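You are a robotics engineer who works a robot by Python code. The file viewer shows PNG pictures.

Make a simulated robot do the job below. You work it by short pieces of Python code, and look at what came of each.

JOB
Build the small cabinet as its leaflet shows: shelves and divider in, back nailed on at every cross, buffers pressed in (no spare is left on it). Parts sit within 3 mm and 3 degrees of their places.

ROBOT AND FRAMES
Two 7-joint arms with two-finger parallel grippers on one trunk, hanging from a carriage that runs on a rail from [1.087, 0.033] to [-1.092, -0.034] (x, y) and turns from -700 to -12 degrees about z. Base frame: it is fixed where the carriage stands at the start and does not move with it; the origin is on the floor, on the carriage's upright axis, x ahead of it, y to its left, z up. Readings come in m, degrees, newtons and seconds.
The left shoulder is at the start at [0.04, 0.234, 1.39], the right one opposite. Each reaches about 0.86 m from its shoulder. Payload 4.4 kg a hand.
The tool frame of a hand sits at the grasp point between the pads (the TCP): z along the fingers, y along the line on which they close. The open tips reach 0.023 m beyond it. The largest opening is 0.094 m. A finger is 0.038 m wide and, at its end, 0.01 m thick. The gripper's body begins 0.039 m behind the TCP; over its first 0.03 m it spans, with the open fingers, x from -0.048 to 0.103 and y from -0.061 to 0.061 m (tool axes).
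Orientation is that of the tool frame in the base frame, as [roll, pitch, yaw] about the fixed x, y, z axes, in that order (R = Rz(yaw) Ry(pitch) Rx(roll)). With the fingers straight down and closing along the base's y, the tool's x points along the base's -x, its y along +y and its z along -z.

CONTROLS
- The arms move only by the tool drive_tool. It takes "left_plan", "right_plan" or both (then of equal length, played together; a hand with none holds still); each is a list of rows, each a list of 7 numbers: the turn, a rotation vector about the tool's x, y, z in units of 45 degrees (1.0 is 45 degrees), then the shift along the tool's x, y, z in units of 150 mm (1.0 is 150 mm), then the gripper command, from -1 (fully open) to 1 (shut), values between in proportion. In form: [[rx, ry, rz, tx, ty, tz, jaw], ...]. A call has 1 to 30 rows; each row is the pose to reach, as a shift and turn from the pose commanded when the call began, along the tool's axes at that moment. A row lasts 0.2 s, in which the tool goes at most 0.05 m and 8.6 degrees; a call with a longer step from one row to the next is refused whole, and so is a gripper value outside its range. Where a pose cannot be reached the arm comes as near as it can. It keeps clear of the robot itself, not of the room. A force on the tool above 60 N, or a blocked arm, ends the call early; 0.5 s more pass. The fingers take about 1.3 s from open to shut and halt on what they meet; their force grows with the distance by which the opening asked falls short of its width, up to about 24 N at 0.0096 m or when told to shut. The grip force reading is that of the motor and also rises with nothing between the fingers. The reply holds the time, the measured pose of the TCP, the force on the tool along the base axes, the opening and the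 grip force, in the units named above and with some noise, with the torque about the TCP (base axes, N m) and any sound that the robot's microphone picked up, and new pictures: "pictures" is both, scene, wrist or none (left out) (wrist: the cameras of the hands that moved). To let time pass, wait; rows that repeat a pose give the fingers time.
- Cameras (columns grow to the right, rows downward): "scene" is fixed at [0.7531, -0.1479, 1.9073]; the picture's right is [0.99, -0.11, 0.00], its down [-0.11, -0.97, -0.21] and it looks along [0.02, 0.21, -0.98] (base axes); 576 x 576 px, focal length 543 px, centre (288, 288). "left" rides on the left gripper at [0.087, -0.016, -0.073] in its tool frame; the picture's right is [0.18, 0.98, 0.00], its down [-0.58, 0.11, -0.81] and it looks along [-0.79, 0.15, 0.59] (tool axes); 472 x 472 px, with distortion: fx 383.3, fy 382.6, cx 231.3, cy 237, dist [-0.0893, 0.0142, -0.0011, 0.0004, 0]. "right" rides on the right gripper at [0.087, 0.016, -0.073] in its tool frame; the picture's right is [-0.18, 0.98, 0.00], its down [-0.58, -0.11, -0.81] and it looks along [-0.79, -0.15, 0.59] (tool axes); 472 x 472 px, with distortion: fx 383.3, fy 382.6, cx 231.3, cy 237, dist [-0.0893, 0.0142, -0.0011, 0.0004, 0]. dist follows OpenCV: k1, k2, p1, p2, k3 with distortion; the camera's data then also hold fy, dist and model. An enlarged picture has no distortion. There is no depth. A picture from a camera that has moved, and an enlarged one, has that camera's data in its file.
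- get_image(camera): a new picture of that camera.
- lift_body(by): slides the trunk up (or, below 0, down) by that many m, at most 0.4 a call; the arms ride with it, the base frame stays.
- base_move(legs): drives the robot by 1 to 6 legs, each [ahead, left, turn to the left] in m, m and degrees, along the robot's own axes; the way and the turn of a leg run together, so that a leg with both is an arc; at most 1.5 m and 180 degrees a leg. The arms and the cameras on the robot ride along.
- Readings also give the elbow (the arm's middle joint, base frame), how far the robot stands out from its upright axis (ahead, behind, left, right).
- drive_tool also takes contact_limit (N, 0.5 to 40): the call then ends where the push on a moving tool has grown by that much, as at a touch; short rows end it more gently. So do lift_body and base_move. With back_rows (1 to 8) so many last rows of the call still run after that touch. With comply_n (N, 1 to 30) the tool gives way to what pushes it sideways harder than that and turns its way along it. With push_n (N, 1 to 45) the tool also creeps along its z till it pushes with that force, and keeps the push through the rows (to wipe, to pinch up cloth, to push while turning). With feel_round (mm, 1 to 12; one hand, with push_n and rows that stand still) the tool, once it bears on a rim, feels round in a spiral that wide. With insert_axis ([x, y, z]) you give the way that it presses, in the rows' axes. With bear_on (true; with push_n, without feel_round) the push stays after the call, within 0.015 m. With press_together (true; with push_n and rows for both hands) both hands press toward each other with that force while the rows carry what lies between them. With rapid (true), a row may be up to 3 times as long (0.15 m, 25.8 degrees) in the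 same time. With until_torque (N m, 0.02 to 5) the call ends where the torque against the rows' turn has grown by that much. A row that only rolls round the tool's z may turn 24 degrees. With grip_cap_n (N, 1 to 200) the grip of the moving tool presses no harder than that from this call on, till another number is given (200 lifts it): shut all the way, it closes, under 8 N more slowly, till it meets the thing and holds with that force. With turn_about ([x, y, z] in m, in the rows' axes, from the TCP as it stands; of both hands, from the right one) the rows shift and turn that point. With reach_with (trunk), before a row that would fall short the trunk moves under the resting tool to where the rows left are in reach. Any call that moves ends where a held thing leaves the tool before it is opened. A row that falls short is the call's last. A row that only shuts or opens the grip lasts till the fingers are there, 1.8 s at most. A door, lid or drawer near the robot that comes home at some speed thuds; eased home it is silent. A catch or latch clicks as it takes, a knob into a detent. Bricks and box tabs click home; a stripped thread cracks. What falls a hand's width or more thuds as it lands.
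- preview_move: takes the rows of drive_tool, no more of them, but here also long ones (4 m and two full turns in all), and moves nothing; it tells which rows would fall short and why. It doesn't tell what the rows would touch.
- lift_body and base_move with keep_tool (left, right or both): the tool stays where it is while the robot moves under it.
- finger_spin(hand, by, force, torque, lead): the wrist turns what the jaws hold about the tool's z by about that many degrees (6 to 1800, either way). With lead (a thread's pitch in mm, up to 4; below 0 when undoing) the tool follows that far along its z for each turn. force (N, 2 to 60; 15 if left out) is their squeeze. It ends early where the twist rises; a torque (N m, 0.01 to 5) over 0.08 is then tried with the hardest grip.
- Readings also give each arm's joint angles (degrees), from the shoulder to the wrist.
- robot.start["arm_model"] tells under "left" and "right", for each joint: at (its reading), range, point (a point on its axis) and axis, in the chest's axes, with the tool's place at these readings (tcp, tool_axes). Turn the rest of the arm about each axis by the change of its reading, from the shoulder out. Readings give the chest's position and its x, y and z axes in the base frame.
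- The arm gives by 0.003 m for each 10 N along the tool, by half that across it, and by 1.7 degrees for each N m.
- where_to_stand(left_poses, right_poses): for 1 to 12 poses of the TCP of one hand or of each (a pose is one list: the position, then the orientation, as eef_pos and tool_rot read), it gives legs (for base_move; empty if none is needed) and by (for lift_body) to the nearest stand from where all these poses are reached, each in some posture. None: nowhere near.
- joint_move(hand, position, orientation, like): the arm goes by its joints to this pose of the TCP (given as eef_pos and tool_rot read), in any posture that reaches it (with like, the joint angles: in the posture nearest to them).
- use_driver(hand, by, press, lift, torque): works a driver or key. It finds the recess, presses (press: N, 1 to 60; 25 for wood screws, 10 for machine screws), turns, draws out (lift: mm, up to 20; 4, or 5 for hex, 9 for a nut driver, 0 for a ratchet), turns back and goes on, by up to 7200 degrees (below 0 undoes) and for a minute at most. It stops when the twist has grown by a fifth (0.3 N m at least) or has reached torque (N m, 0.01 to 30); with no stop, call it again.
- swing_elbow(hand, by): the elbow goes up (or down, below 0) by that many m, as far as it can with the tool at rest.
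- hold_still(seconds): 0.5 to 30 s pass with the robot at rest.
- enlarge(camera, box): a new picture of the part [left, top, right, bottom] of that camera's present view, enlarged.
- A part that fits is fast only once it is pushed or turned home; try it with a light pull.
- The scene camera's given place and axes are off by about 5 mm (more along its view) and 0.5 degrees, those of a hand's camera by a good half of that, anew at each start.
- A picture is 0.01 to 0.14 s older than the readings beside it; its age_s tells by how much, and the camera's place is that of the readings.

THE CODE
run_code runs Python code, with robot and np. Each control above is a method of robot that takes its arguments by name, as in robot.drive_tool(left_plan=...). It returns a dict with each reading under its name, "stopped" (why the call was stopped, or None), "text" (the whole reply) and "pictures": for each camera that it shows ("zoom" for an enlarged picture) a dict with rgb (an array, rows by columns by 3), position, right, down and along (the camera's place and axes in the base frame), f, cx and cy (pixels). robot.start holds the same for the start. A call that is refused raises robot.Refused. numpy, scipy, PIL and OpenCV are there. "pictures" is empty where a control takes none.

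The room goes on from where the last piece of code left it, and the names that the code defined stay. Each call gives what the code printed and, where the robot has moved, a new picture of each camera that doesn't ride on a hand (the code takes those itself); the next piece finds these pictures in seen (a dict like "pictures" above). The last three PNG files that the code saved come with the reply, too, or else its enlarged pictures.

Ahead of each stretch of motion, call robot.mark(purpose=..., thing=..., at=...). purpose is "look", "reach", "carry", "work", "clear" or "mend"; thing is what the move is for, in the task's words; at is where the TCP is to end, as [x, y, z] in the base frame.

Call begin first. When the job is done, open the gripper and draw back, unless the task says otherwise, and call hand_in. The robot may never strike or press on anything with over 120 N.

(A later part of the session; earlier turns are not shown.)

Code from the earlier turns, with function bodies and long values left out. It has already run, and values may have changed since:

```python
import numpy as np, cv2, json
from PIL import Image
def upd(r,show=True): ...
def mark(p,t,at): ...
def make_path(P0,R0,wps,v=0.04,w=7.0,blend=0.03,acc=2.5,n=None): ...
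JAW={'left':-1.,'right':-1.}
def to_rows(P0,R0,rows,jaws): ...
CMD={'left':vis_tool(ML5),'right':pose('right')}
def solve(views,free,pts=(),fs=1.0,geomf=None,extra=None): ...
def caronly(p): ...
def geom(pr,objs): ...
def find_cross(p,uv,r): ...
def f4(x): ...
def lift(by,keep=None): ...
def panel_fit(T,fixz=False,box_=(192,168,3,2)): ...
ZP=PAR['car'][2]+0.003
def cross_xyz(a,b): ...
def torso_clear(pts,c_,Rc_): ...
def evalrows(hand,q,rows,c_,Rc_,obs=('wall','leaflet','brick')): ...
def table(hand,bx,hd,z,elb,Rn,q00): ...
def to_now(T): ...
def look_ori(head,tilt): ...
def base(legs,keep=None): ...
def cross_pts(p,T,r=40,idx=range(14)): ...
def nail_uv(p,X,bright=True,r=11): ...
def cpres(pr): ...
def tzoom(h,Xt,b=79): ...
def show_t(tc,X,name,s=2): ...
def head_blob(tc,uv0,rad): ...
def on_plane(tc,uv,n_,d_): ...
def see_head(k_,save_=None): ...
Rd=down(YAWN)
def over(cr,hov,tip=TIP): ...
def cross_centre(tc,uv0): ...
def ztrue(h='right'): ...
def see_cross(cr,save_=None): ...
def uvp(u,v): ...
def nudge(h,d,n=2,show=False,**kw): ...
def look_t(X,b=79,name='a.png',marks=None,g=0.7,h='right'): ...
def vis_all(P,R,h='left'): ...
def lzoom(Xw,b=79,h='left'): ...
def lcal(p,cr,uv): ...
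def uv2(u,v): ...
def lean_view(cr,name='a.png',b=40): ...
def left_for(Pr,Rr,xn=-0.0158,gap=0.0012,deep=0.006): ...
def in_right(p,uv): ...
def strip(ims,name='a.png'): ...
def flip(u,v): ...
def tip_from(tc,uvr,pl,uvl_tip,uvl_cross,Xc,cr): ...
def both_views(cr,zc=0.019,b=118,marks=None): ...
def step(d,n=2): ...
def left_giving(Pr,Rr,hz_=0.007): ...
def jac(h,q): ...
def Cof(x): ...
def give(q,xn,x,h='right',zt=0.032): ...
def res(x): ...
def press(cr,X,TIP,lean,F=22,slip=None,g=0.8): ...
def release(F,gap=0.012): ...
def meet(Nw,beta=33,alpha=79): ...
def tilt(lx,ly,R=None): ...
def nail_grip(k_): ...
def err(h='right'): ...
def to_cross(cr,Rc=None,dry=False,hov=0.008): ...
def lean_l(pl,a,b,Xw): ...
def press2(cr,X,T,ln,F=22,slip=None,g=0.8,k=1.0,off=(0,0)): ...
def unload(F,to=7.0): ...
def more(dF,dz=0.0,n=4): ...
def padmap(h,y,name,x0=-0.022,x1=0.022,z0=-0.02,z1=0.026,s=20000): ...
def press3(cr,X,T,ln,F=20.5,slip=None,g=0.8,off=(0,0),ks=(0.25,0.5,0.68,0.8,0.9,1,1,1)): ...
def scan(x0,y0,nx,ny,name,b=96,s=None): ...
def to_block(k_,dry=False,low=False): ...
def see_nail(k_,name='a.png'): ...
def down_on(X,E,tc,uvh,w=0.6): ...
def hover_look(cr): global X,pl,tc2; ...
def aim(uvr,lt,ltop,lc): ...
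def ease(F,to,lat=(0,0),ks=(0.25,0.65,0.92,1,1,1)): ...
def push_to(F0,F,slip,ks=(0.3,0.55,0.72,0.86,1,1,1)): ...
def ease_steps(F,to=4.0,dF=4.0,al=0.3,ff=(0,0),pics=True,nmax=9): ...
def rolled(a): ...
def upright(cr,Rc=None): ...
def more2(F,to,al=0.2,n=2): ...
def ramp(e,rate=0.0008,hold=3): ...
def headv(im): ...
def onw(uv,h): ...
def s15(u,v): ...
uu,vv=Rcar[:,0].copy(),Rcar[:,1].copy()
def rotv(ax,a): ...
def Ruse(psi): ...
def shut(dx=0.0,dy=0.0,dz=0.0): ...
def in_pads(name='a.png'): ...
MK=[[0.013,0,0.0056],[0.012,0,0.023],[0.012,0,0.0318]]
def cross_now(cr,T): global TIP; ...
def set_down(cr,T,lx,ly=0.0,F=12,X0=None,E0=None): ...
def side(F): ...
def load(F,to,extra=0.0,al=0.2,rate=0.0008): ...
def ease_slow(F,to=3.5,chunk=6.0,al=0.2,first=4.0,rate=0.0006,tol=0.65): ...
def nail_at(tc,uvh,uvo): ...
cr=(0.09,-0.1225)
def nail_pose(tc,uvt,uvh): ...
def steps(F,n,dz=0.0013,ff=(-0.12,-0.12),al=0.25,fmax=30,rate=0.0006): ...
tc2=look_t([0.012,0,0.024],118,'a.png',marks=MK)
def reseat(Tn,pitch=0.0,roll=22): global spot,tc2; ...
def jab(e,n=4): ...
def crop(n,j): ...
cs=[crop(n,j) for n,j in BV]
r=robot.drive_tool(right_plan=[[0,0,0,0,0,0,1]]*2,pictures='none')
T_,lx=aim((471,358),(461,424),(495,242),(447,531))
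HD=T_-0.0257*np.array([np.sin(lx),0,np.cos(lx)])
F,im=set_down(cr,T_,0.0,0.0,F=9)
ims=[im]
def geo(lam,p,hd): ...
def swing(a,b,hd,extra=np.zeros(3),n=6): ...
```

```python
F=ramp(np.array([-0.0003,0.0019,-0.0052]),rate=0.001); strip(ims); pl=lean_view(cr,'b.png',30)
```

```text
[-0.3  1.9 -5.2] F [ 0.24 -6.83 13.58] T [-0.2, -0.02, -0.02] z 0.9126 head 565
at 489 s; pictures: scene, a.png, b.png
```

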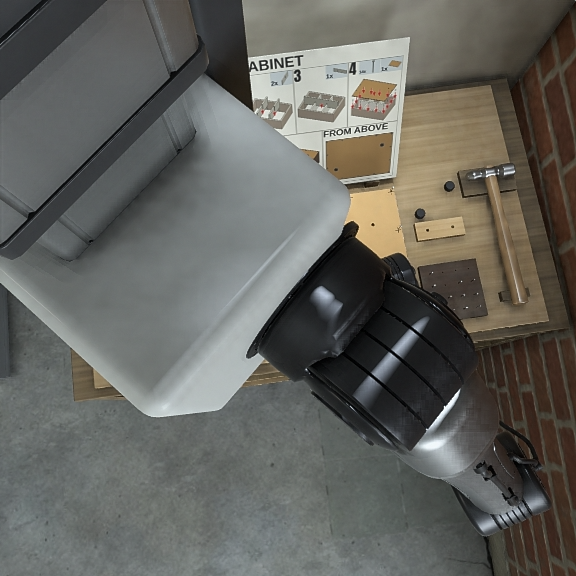

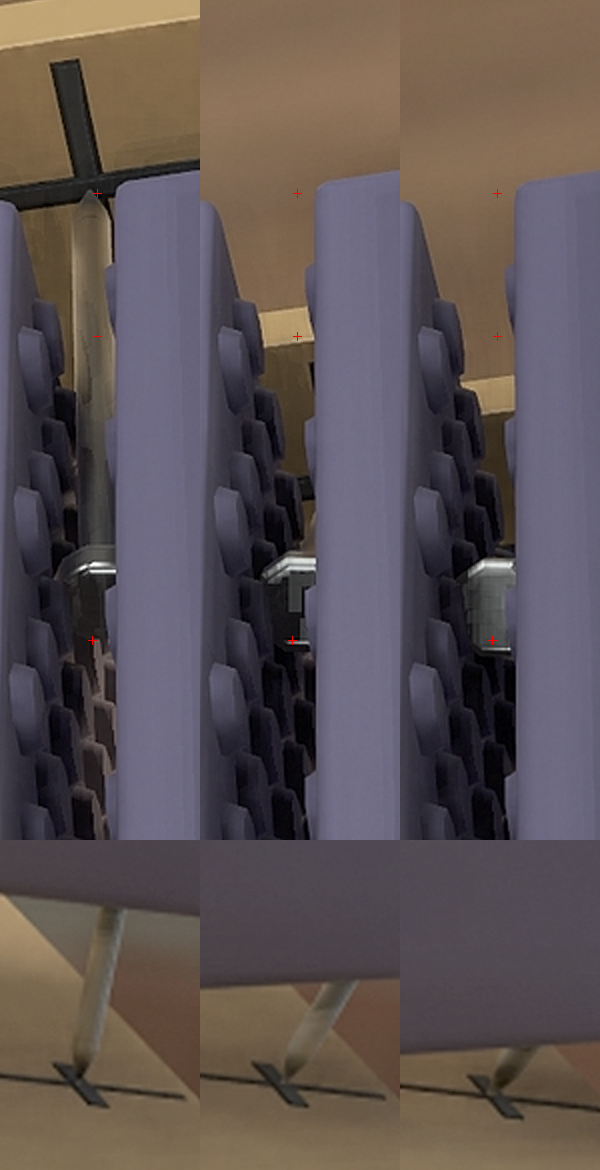

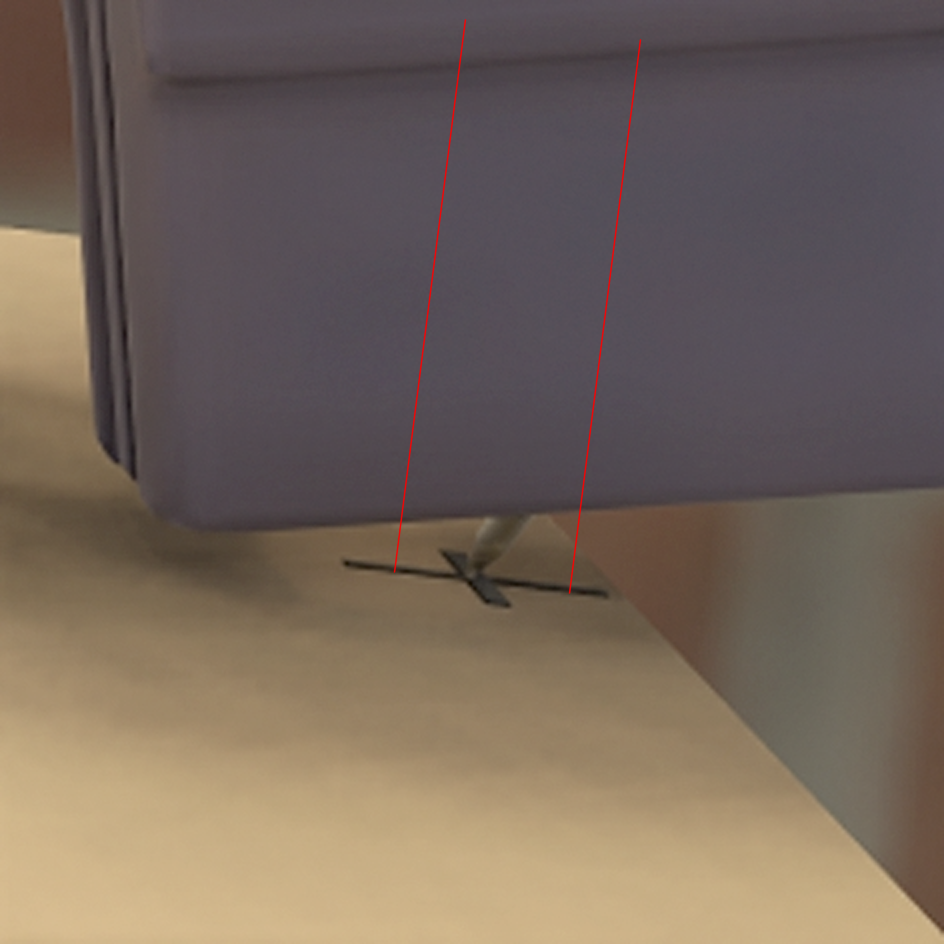

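```python
def swing(a,b,hd,extra=np.zeros(3),n=6,first=None):
    P,R=CMD['right']; g0=geo(*a,hd)[0]; rows=[] if first is None else [(P+first,R,0)]; P1=P if first is None else P+first
    for s in list((1-np.cos(np.pi*np.arange(1,n+1)/n))/2)+[1,1,1]:
        g,Ri=geo(a[0]+(b[0]-a[0])*s,a[1]+(b[1]-a[1])*s,hd); rows.append((P1+g-g0+extra*s,Ri,0))
    r=robot.drive_tool(right_plan=to_rows(P,R,rows,[1.0]*len(rows)),pictures='none'); upd(r,False); CMD['right']=rows[-1][:2]
    F=np.array(r['right_mean force']); ims.append(both_views(cr,marks=MK)); print('F',F,'head',headv(ims[-1])); return F
F=swing((26.5,-10),(0,0),np.array([0.013,-0.0006,0.0073]),np.array([0,0.0006,-0.0003]),first=np.array([0.0002,-0.0008,0.0021])); strip([ims[0],ims[-1]]); pl=lean_view(cr,'b.png',30)
```

```text
F [ 0.18  0.14 -0.38] head 566
at 491 s; pictures: scene, a.png, b.png
```

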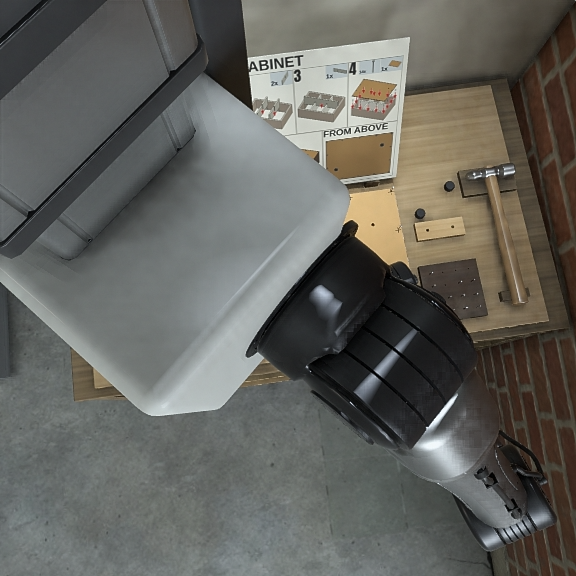

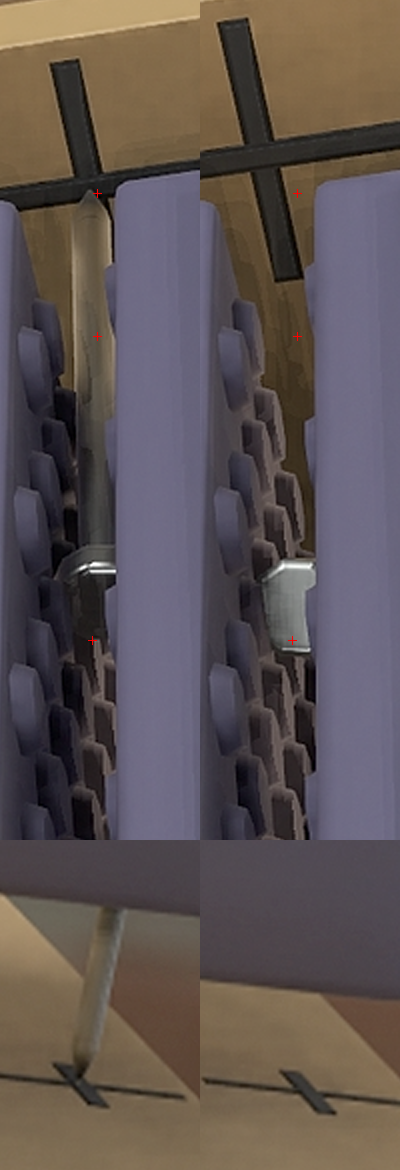

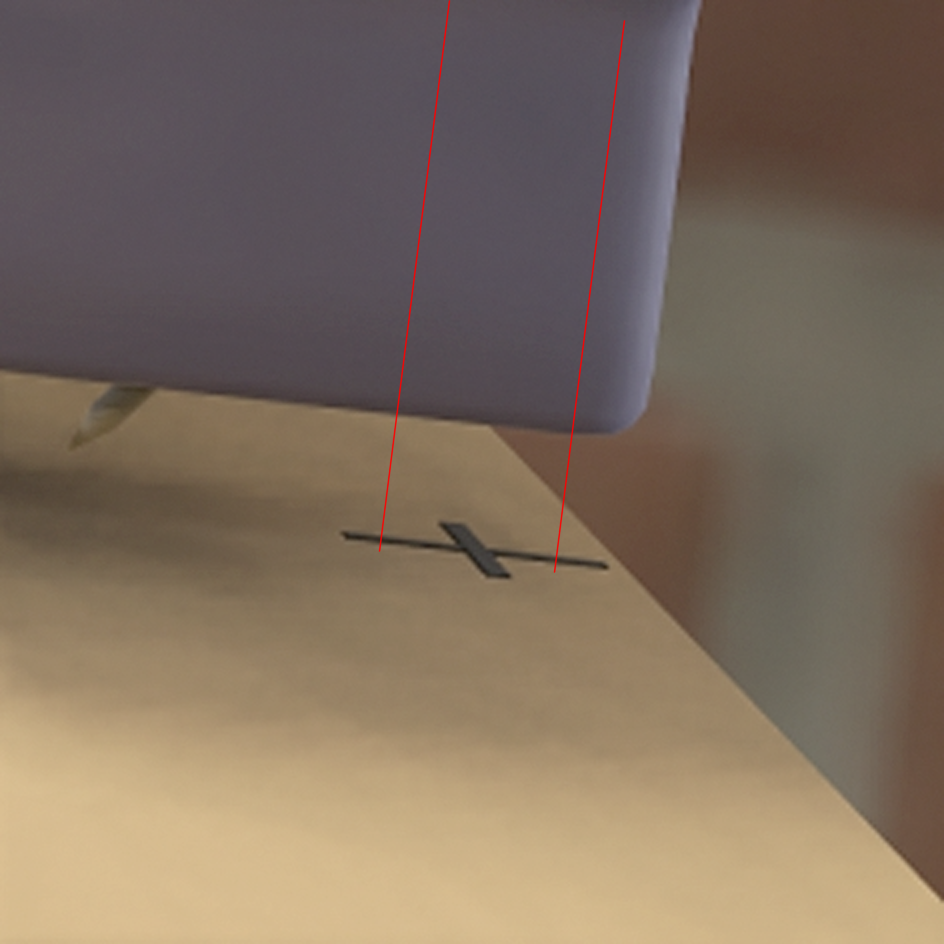

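```python
HD=np.array([0.013,-0.0003,0.0073]); edge=cross_xyz(*cr)-vv*0.0078
P,R=CMD['right']
tip0=edge-vv*0.0028+[0,0,-0.0021]; Ps=tip0+geo(40.5,0,HD)[0]; print(Ps,P,'fingertip clearance',Ps[2]-0.0235-ZP)
mark('mend','nail',Ps)
rows=make_path(P,R,[(np.r_[Ps[:2]-vv[:2]*0.001,P[2]],R),(Ps,R)],0.012,7,0.002)+[(Ps,R,0)]*3
r=robot.drive_tool(right_plan=to_rows(P,R,rows,[1.0]*len(rows)),pictures='none'); upd(r,False); CMD['right']=rows[-1][:2]
print('err',(err()*1000).round(1),r['right_mean force'])
p=lzoom(edge+[0,0,0.003],30); Image.fromarray(p['rgb'][::-1,::-1]).resize((944,944),Image.BICUBIC).save('b.png'); tc2=look_t([0.004,0,0.02],140,'a.png',marks=MK)
```

```text
[ 0.9311 -0.0236  0.9099] [0.9274 0.0058 0.9154] fingertip clearance 0.0012424646495359237
err [ 0.2 -1.7 -1. ] [0.06, 0.38, -0.14]
at 493 s; pictures: scene, b.png, a.png
```

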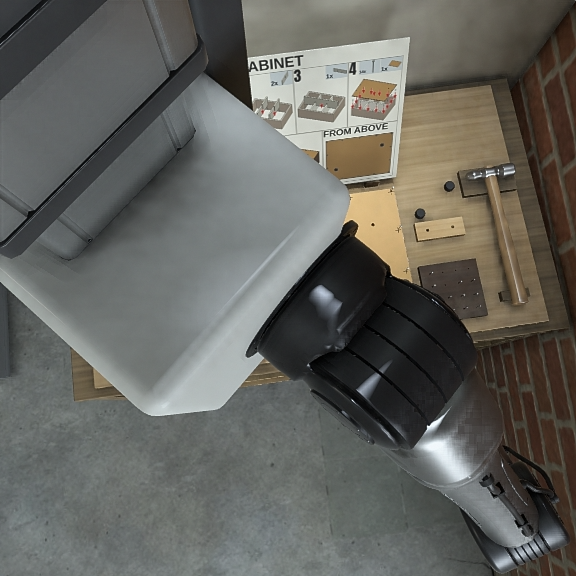

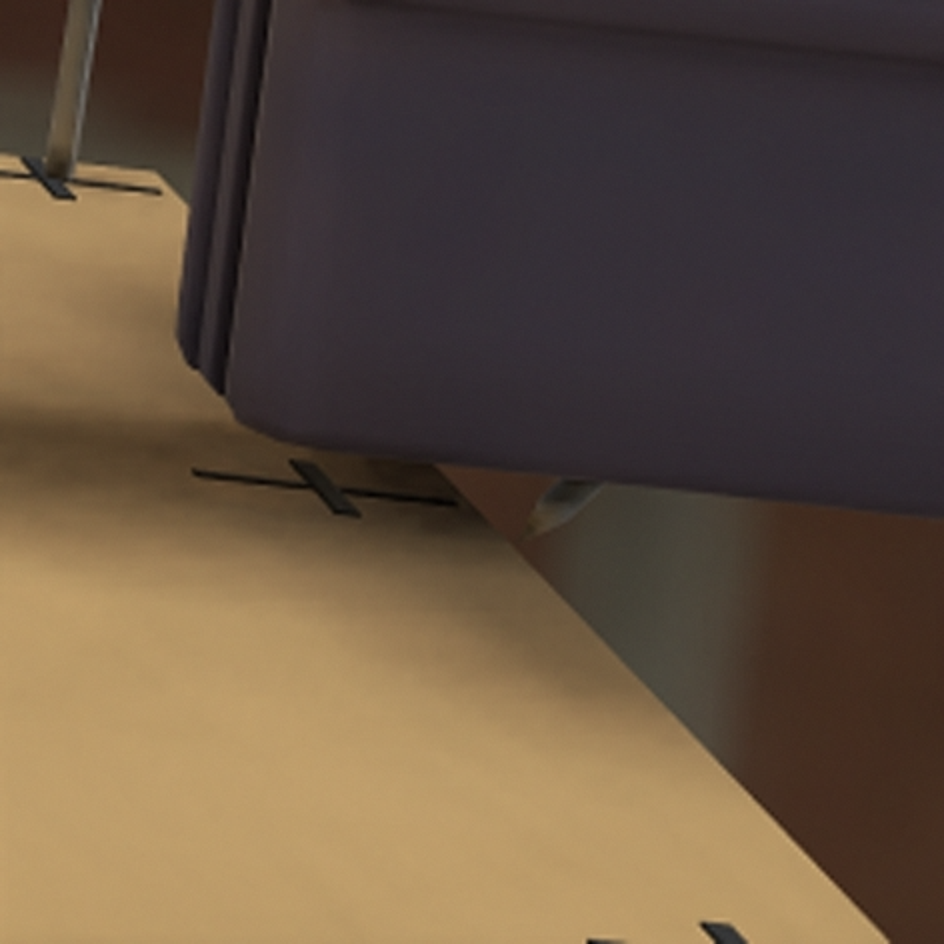

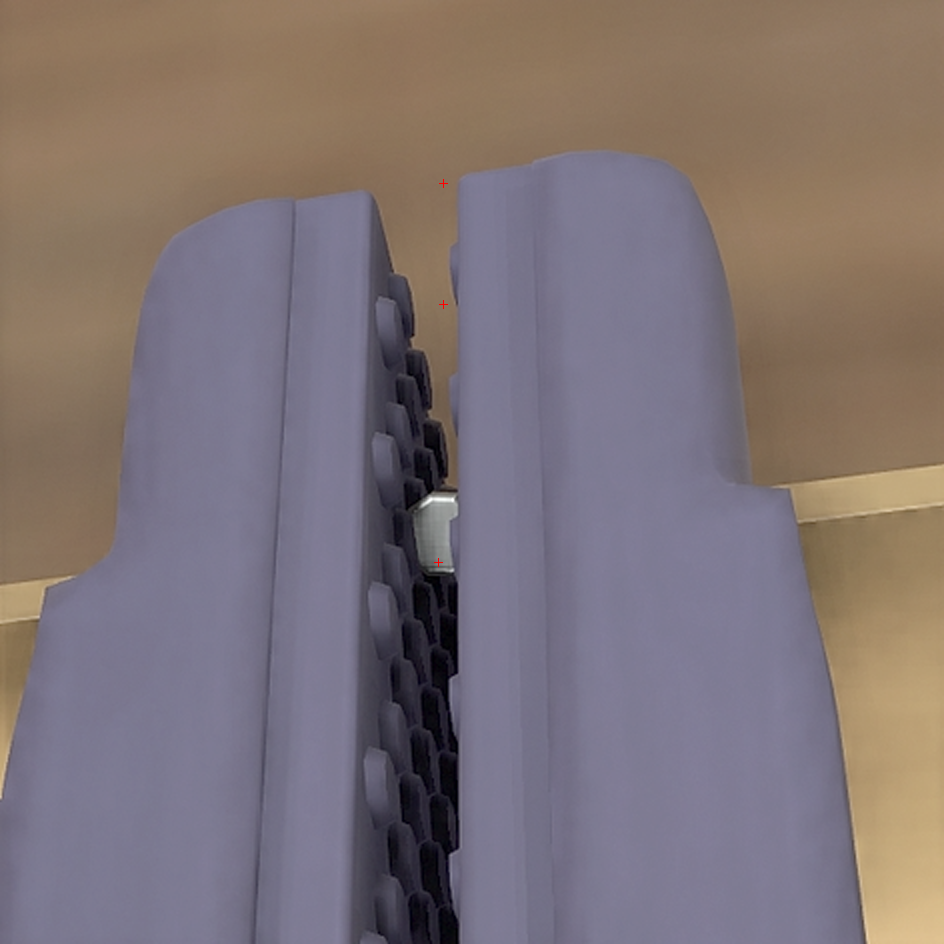

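```python
P,R=CMD['right']; mark('mend','nail',P+vv*0.0193+[0,0,0.003])
pts=[(1.8,-0.5),(4.0,-0.6),(7.0,-0.3),(10.5,0.6),(14,1.6),(17,2.4),(18.8,2.8),(19.4,2.9),(19.4,2.9),(19.4,2.9),(19.4,2.9)]
rows=[(P+vv*a*0.001+[0,0,b*0.001],R,0) for a,b in pts]
r=robot.drive_tool(right_plan=to_rows(P,R,rows,[1.0]*len(rows)),pictures='none'); upd(r,False); CMD['right']=rows[-1][:2]
print('err',(err()*1000).round(1),r['right_mean force'])
p=lzoom(edge+[0,0,0.003],30); Image.fromarray(p['rgb'][::-1,::-1]).resize((944,944),Image.BICUBIC).save('b.png'); tc2=look_t([0.012,0,0.024],118,'a.png',marks=MK)
```

```text
err [ 0.6 -0.4 -1. ] [-0.1, -2.01, 0.05]
at 495 s; pictures: scene, b.png, a.png
```

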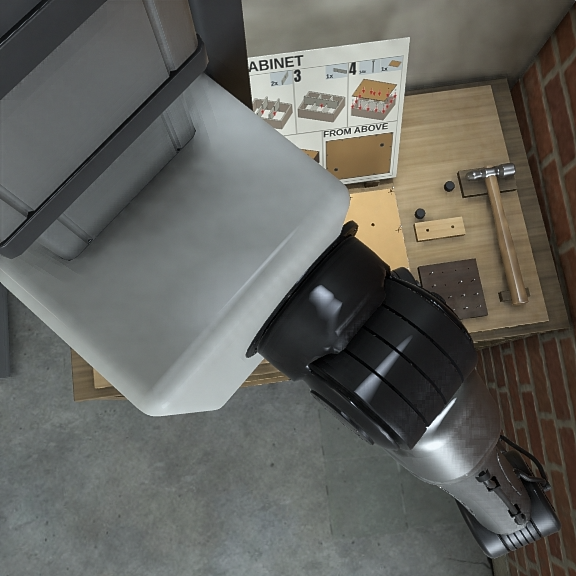

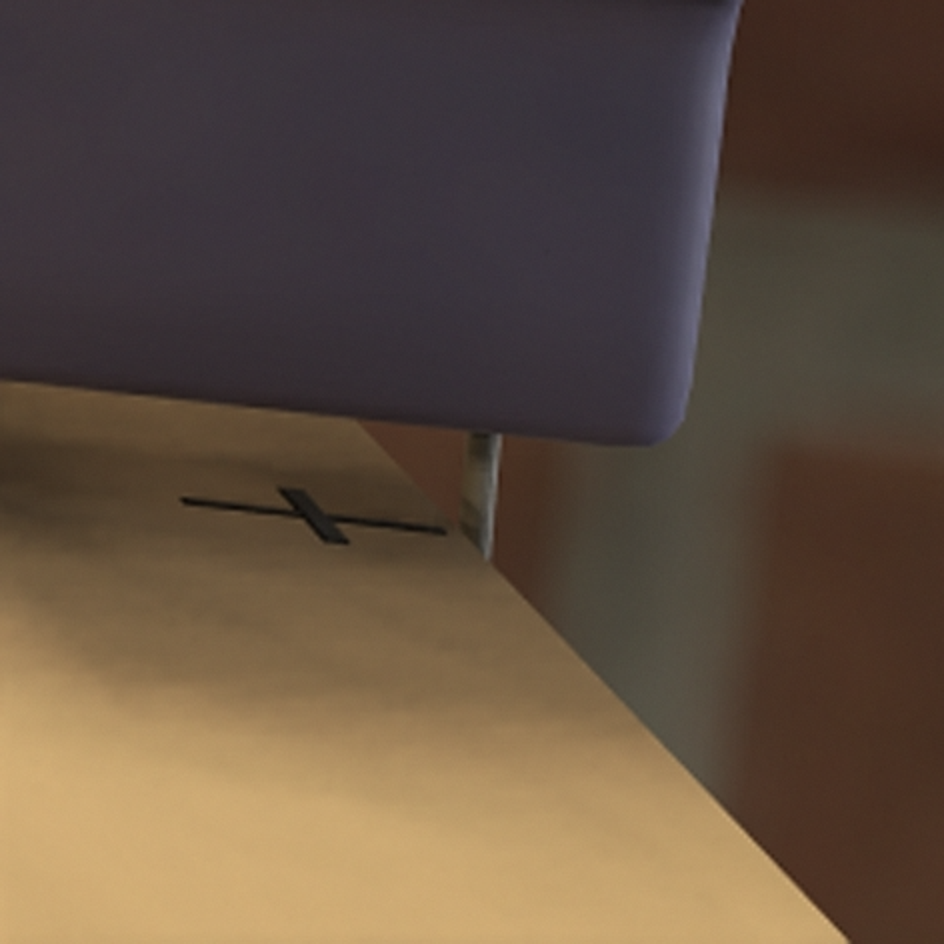

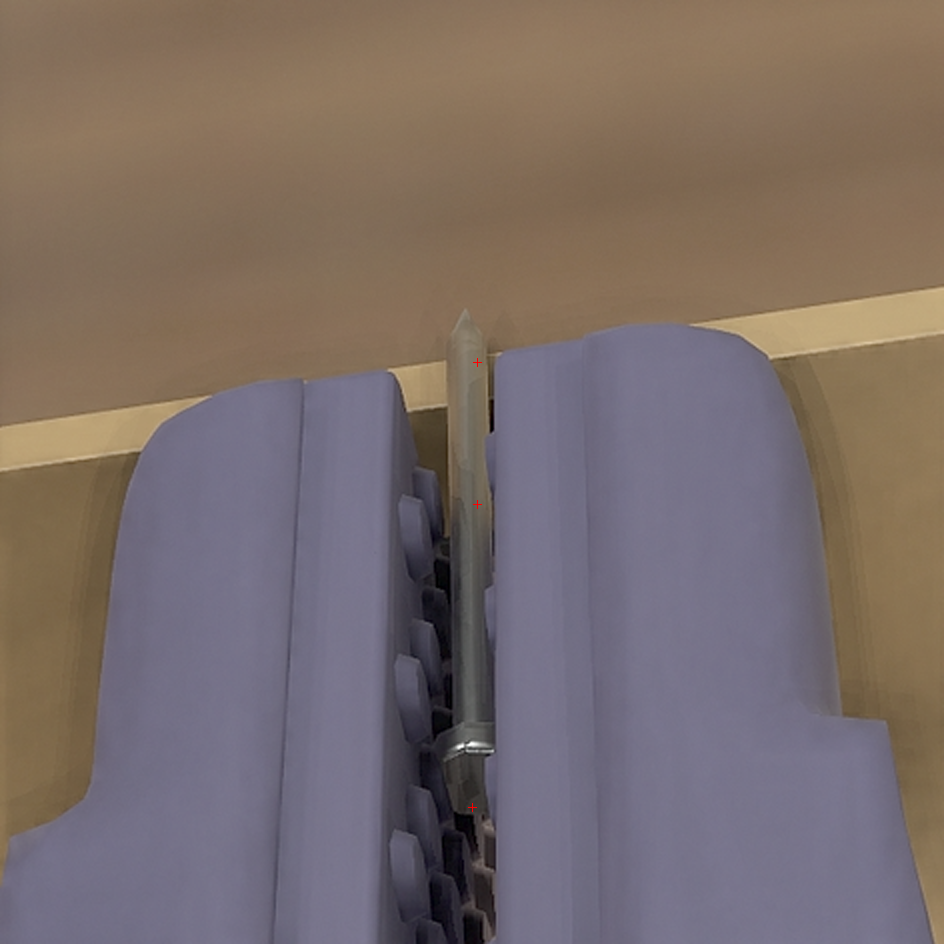

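```python
P,R=CMD['right']; TIP=np.array([0.0133,-0.0002,0.0328]); Pe=cross_xyz(*cr)+[0,0,0.0055]-R@TIP
mark('carry','nail',Pe)
rows=[(P-vv*0.0012+[0,0,0.001],R,0),(P-vv*0.0015+[0,0,0.006],R,0),(np.r_[(P[:2]*0.7+Pe[:2]*0.3),Pe[2]+0.001],R,0),(Pe+[0,-0.001,0.001],R,0),(Pe,R,0)]
r=robot.drive_tool(right_plan=to_rows(P,R,rows,[1.0]*len(rows)),pictures='none'); upd(r,False); CMD['right']=rows[-1][:2]
print('err',(err()*1000).round(1)); hover_look(cr)
```

```text
err [-0.3  0.5 -1.6]
cross in tool [14.8  0.9 39.5] expected [13.3 -0.2 39.5] score 0.8
at 497 s; pictures: scene, b.png, a.png
```

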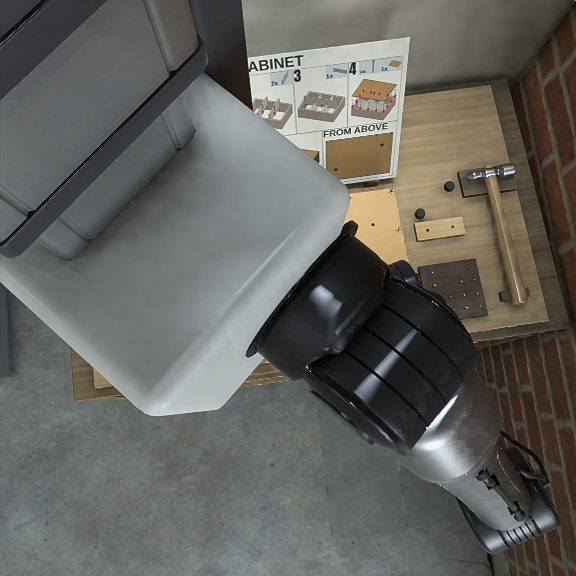

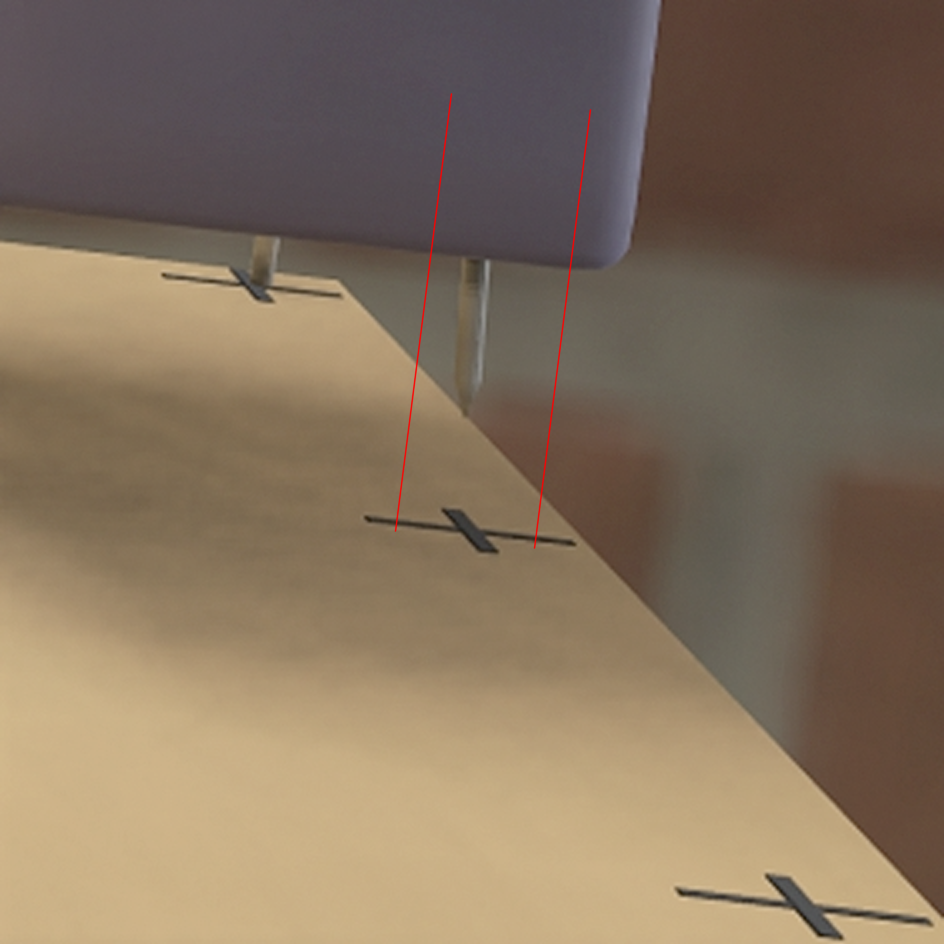

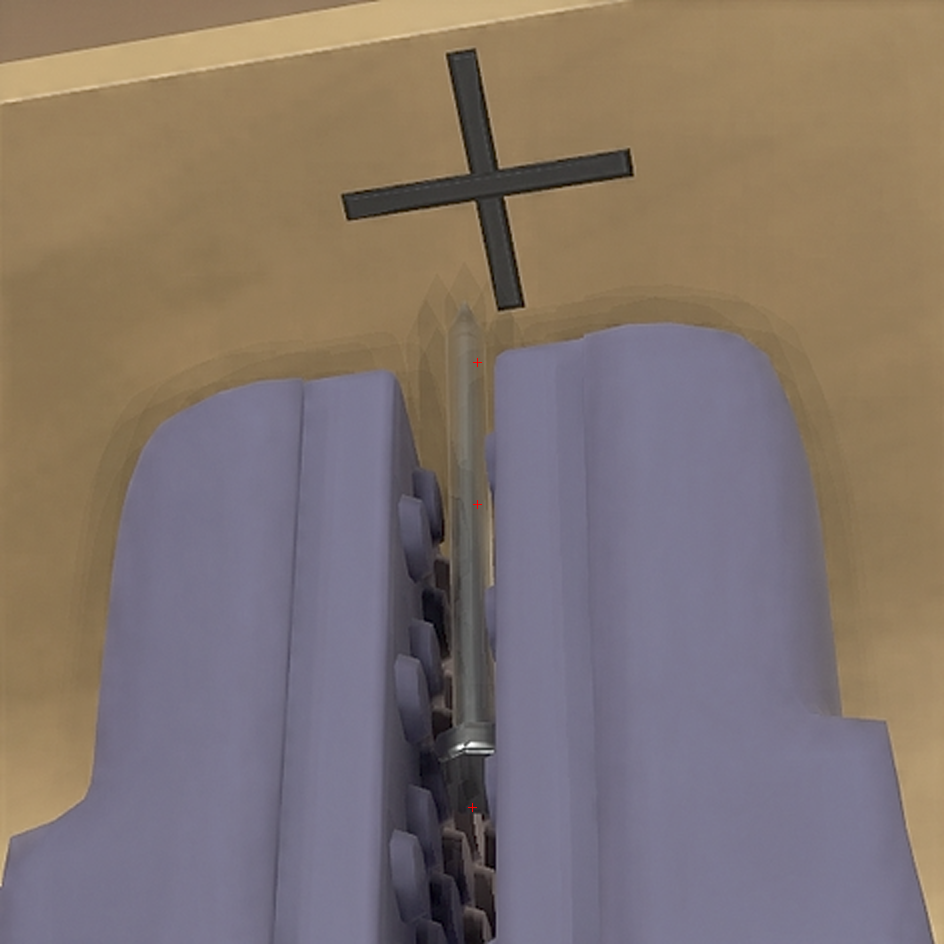

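```python
T_,lx=aim((465,303),(465,418),(476,260),(470,530))
print('head',((T_-0.0262*np.array([np.sin(lx),0,np.cos(lx)]))*1000).round(1))
F,im=set_down(cr,T_,lx*1.1,0.0,F=12); ims=[im]; strip(ims); pl=lean_view(cr,'b.png',30)
```

```text
tip [13.9  -0.15 33.13] cross [14.82  0.9  39.51] lean 3.1
head [12.5 -0.2  7. ]
near: cross-tip [-0.6  0.8  2.5] err [ 1.2 -0.3  0.2] 0.8 [-0.2, 0.1, 0.1]
down F [ 0.05  1.22 11.46] gv [0.05 0.07 0.35] head 579
at 500 s; pictures: scene, a.png, b.png
```

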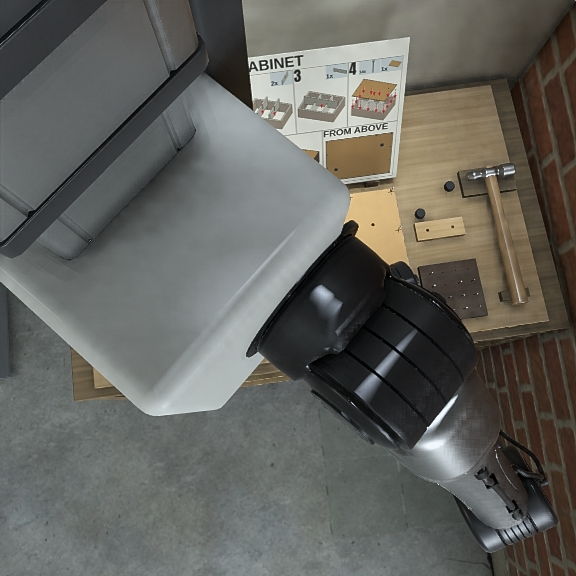

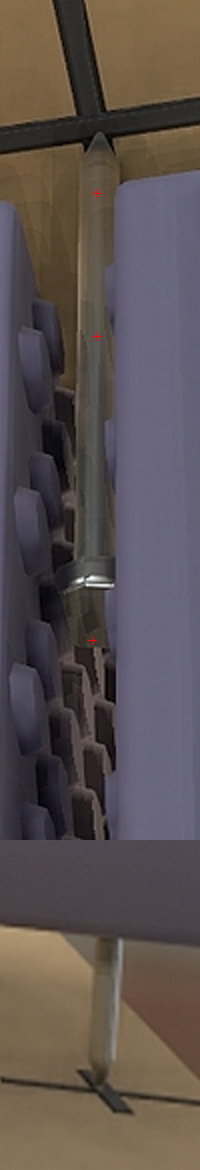

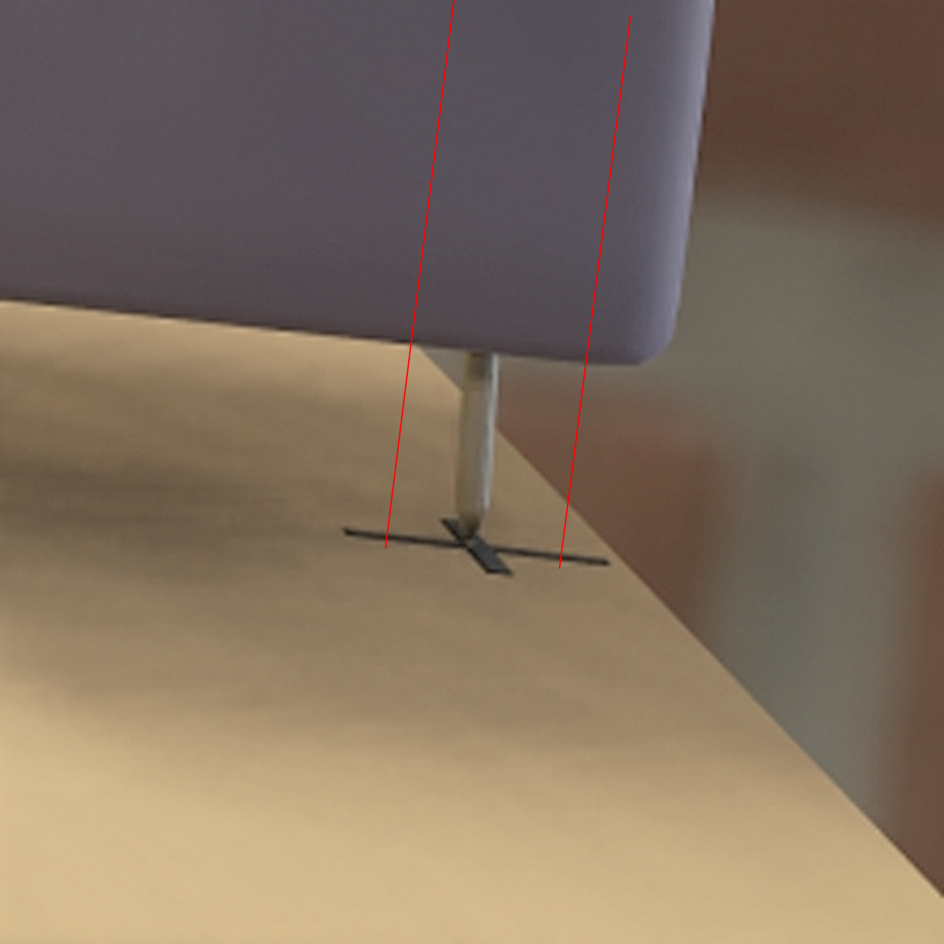

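```python
F=jab(np.array([-0.0003,-0.0005,-0.0049])); strip(ims[-2:]); pl=lean_view(cr,'b.png',30)
```

```text
jab [-0.3 -0.5 -4.9] F [ 0.13  0.76 15.1 ] [-0.1, 1.2, 14.4] T [-0.17, -0.04, -0.03] z 0.9143 head 658 0.0021
at 500 s; pictures: scene, a.png, b.png
```

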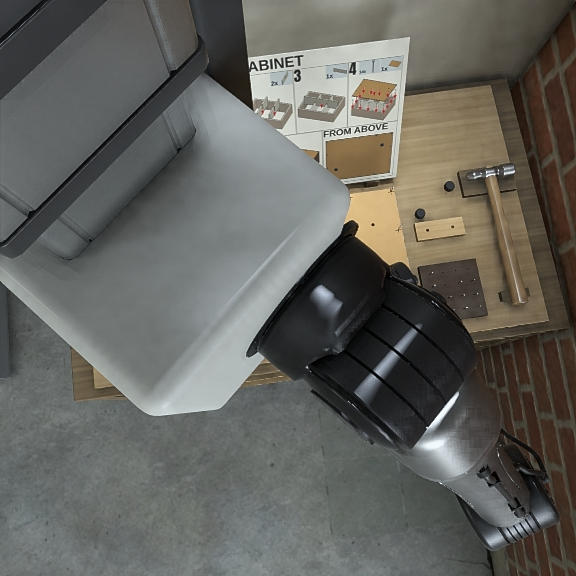

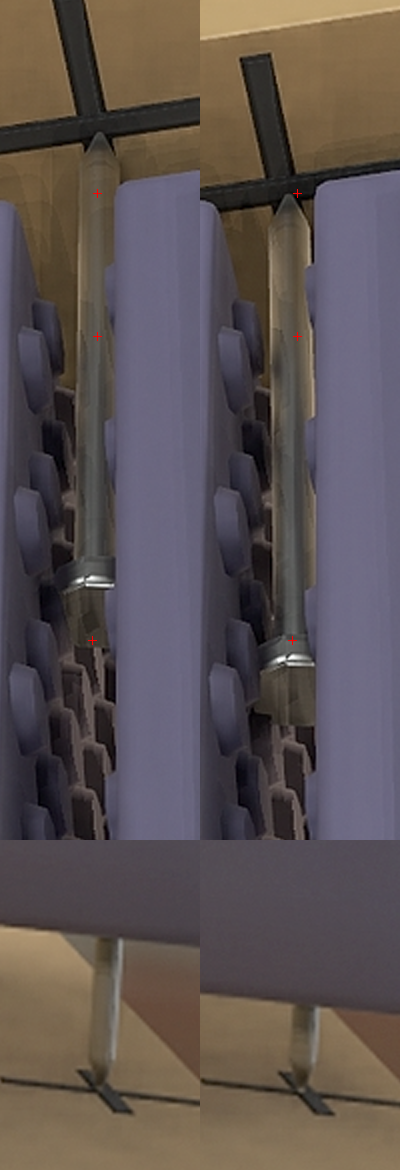

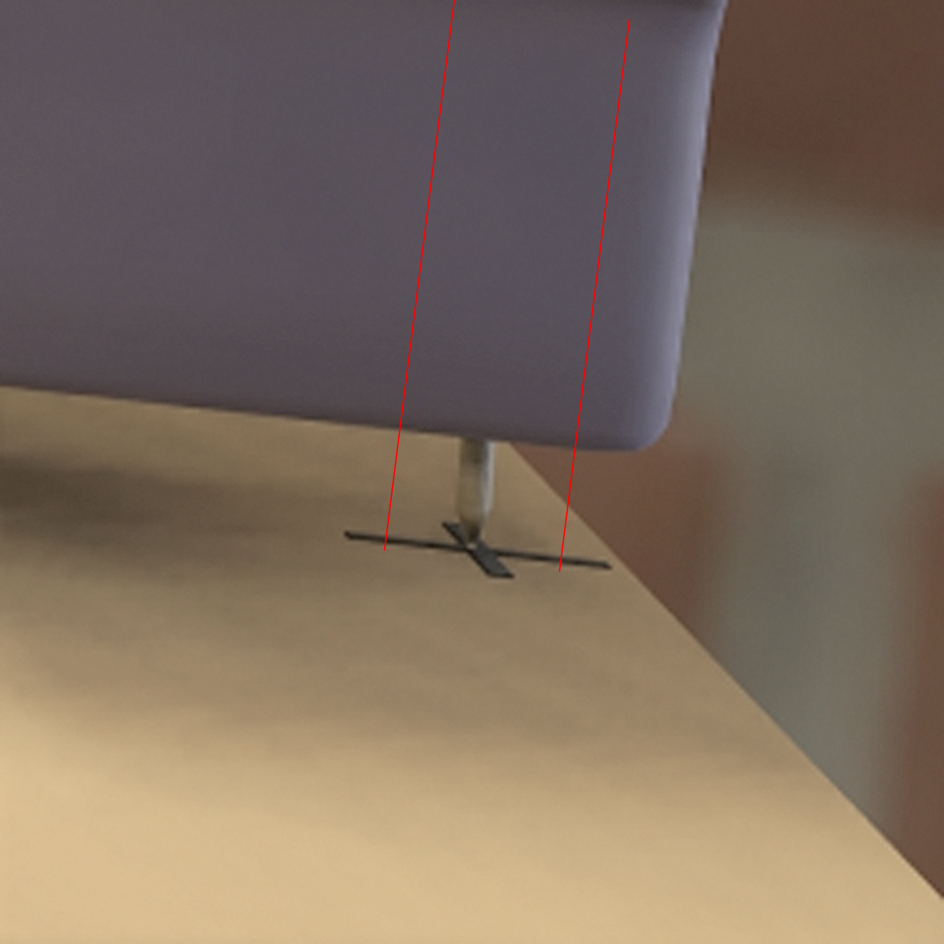

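```python
for i,nm in enumerate(['a.png','b.png']): Image.fromarray(np.hstack(cs[42+i*14:42+(i+1)*14])).save(nm)
```

```text
at 500 s; pictures: a.png, b.png
```

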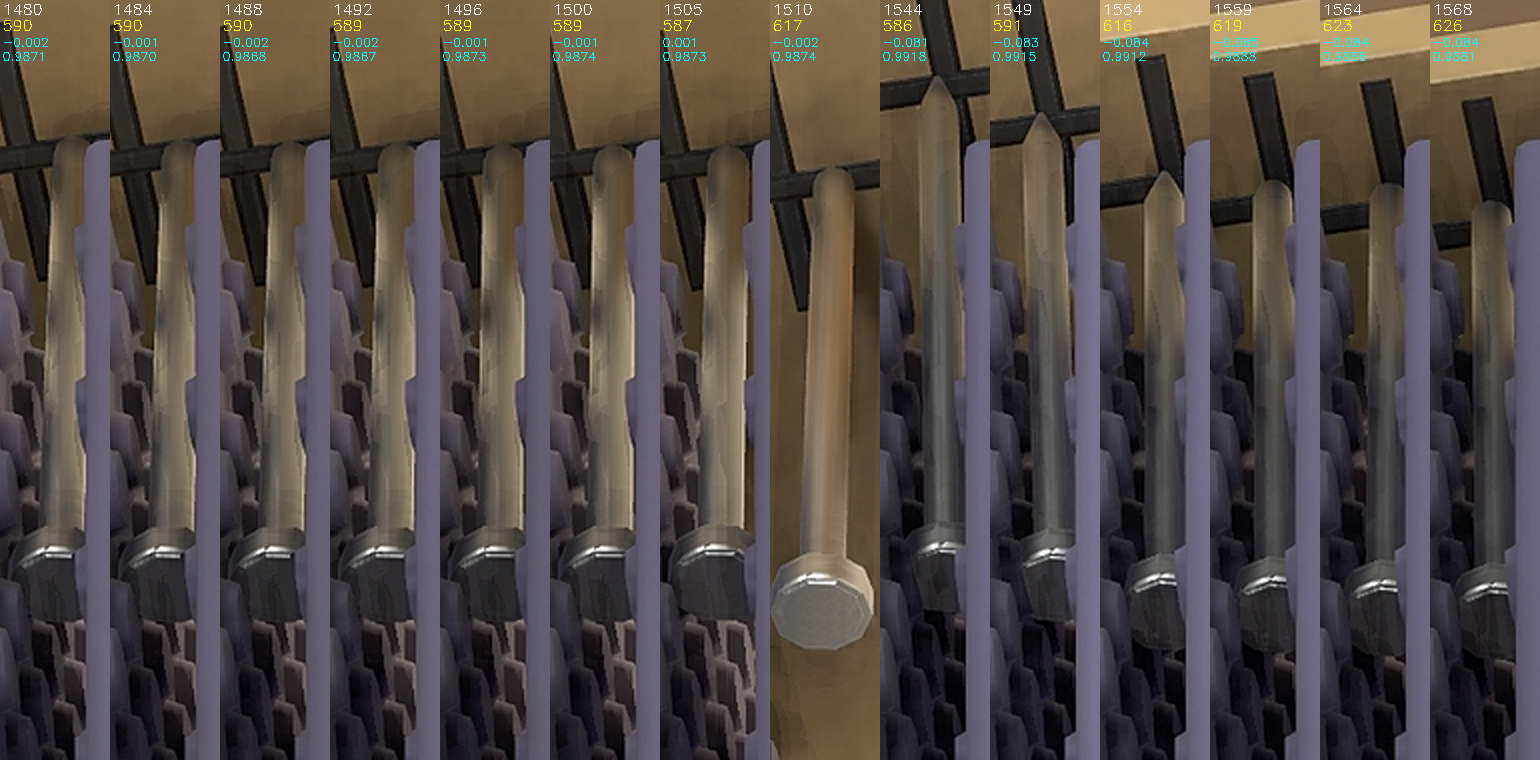

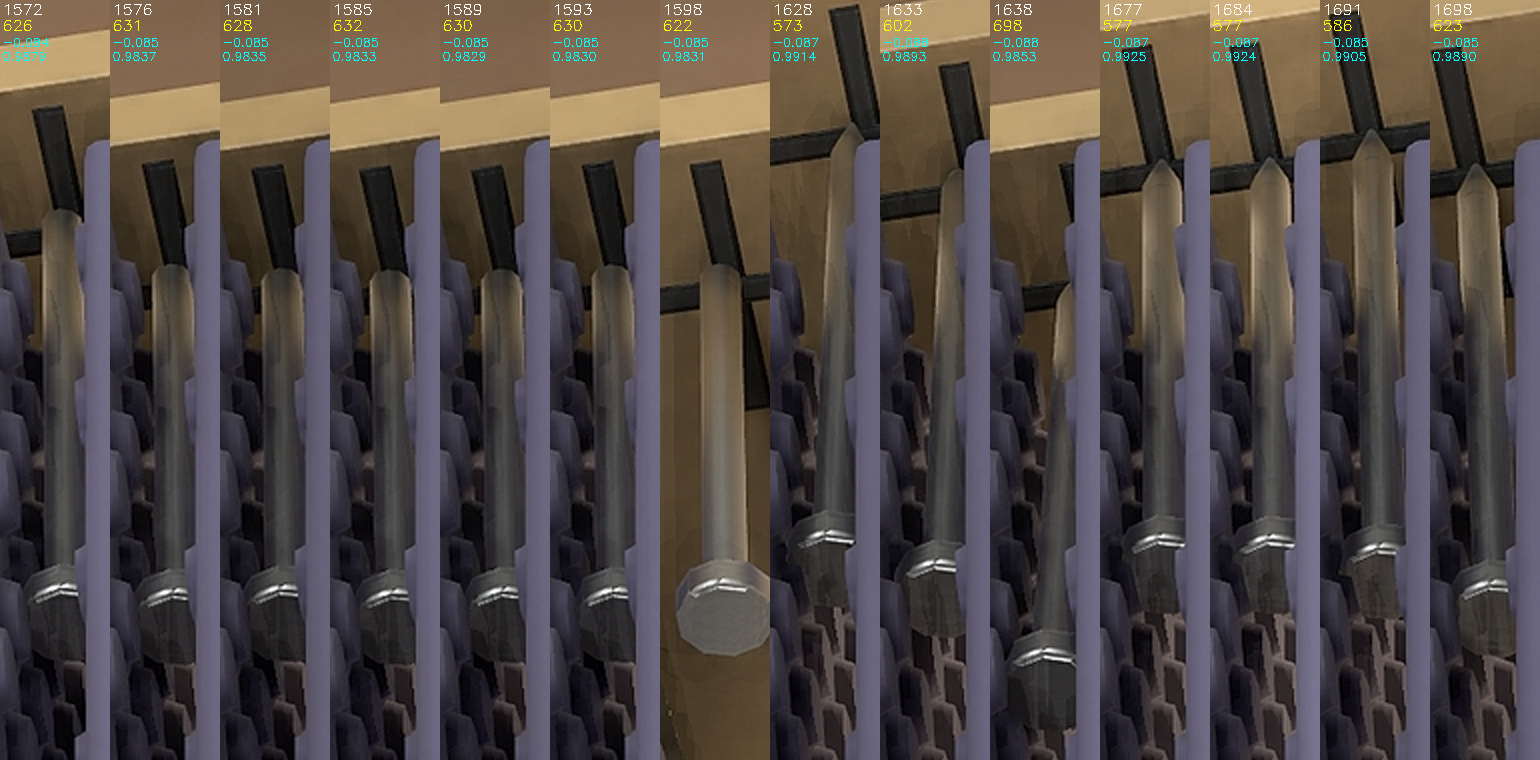

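```python
ims=[ims[-1]]
F=ramp(np.array([0.0,-0.0009,-0.0014]),rate=0.0006)
for i in range(7):
    if F[2]>17.3 or headv(ims[-1])>748: break
    F=ramp(np.r_[0.15*F[:2]*0.001,-0.0005],rate=0.0005,hold=2)
strip(ims)
```

```text
[ 0.  -0.9 -1.4] F [-0.23 -0.2  15.23] T [-0.22, -0.01, 0.0] z 0.913 head 687 
[-0.03 -0.03 -0.5 ] F [ 0.2  -0.68 15.91] T [-0.17, -0.03, 0.02] z 0.9126 head 693 
[ 0.03 -0.1  -0.5 ] F [ 0.   -0.59 16.09] T [-0.14, -0.02, -0.01] z 0.9131 head 705 
[ 0.   -0.09 -0.5 ] F [-0.45 -0.75 15.73] T [-0.19, 0.01, 0.01] z 0.9114 head 728 
[-0.07 -0.11 -0.5 ] F [ 0.26 -0.28 14.13] T [-0.12, -0.03, -0.01] z 0.9107 head 734 
[ 0.04 -0.04 -0.5 ] F [ 0.05 -0.74 15.72] T [-0.17, -0.01, 0.04] z 0.9103 head 740 
[ 0.01 -0.11 -0.5 ] F [-0.38 -1.09 15.45] T [-0.14, 0.02, -0.01] z 0.9103 head 740 
[-0.06 -0.16 -0.5 ] F [ 0.03 -1.1  15.77] T [-0.18, -0.03, 0.02] z 0.91 head 748
at 508 s; pictures: scene, a.png
```

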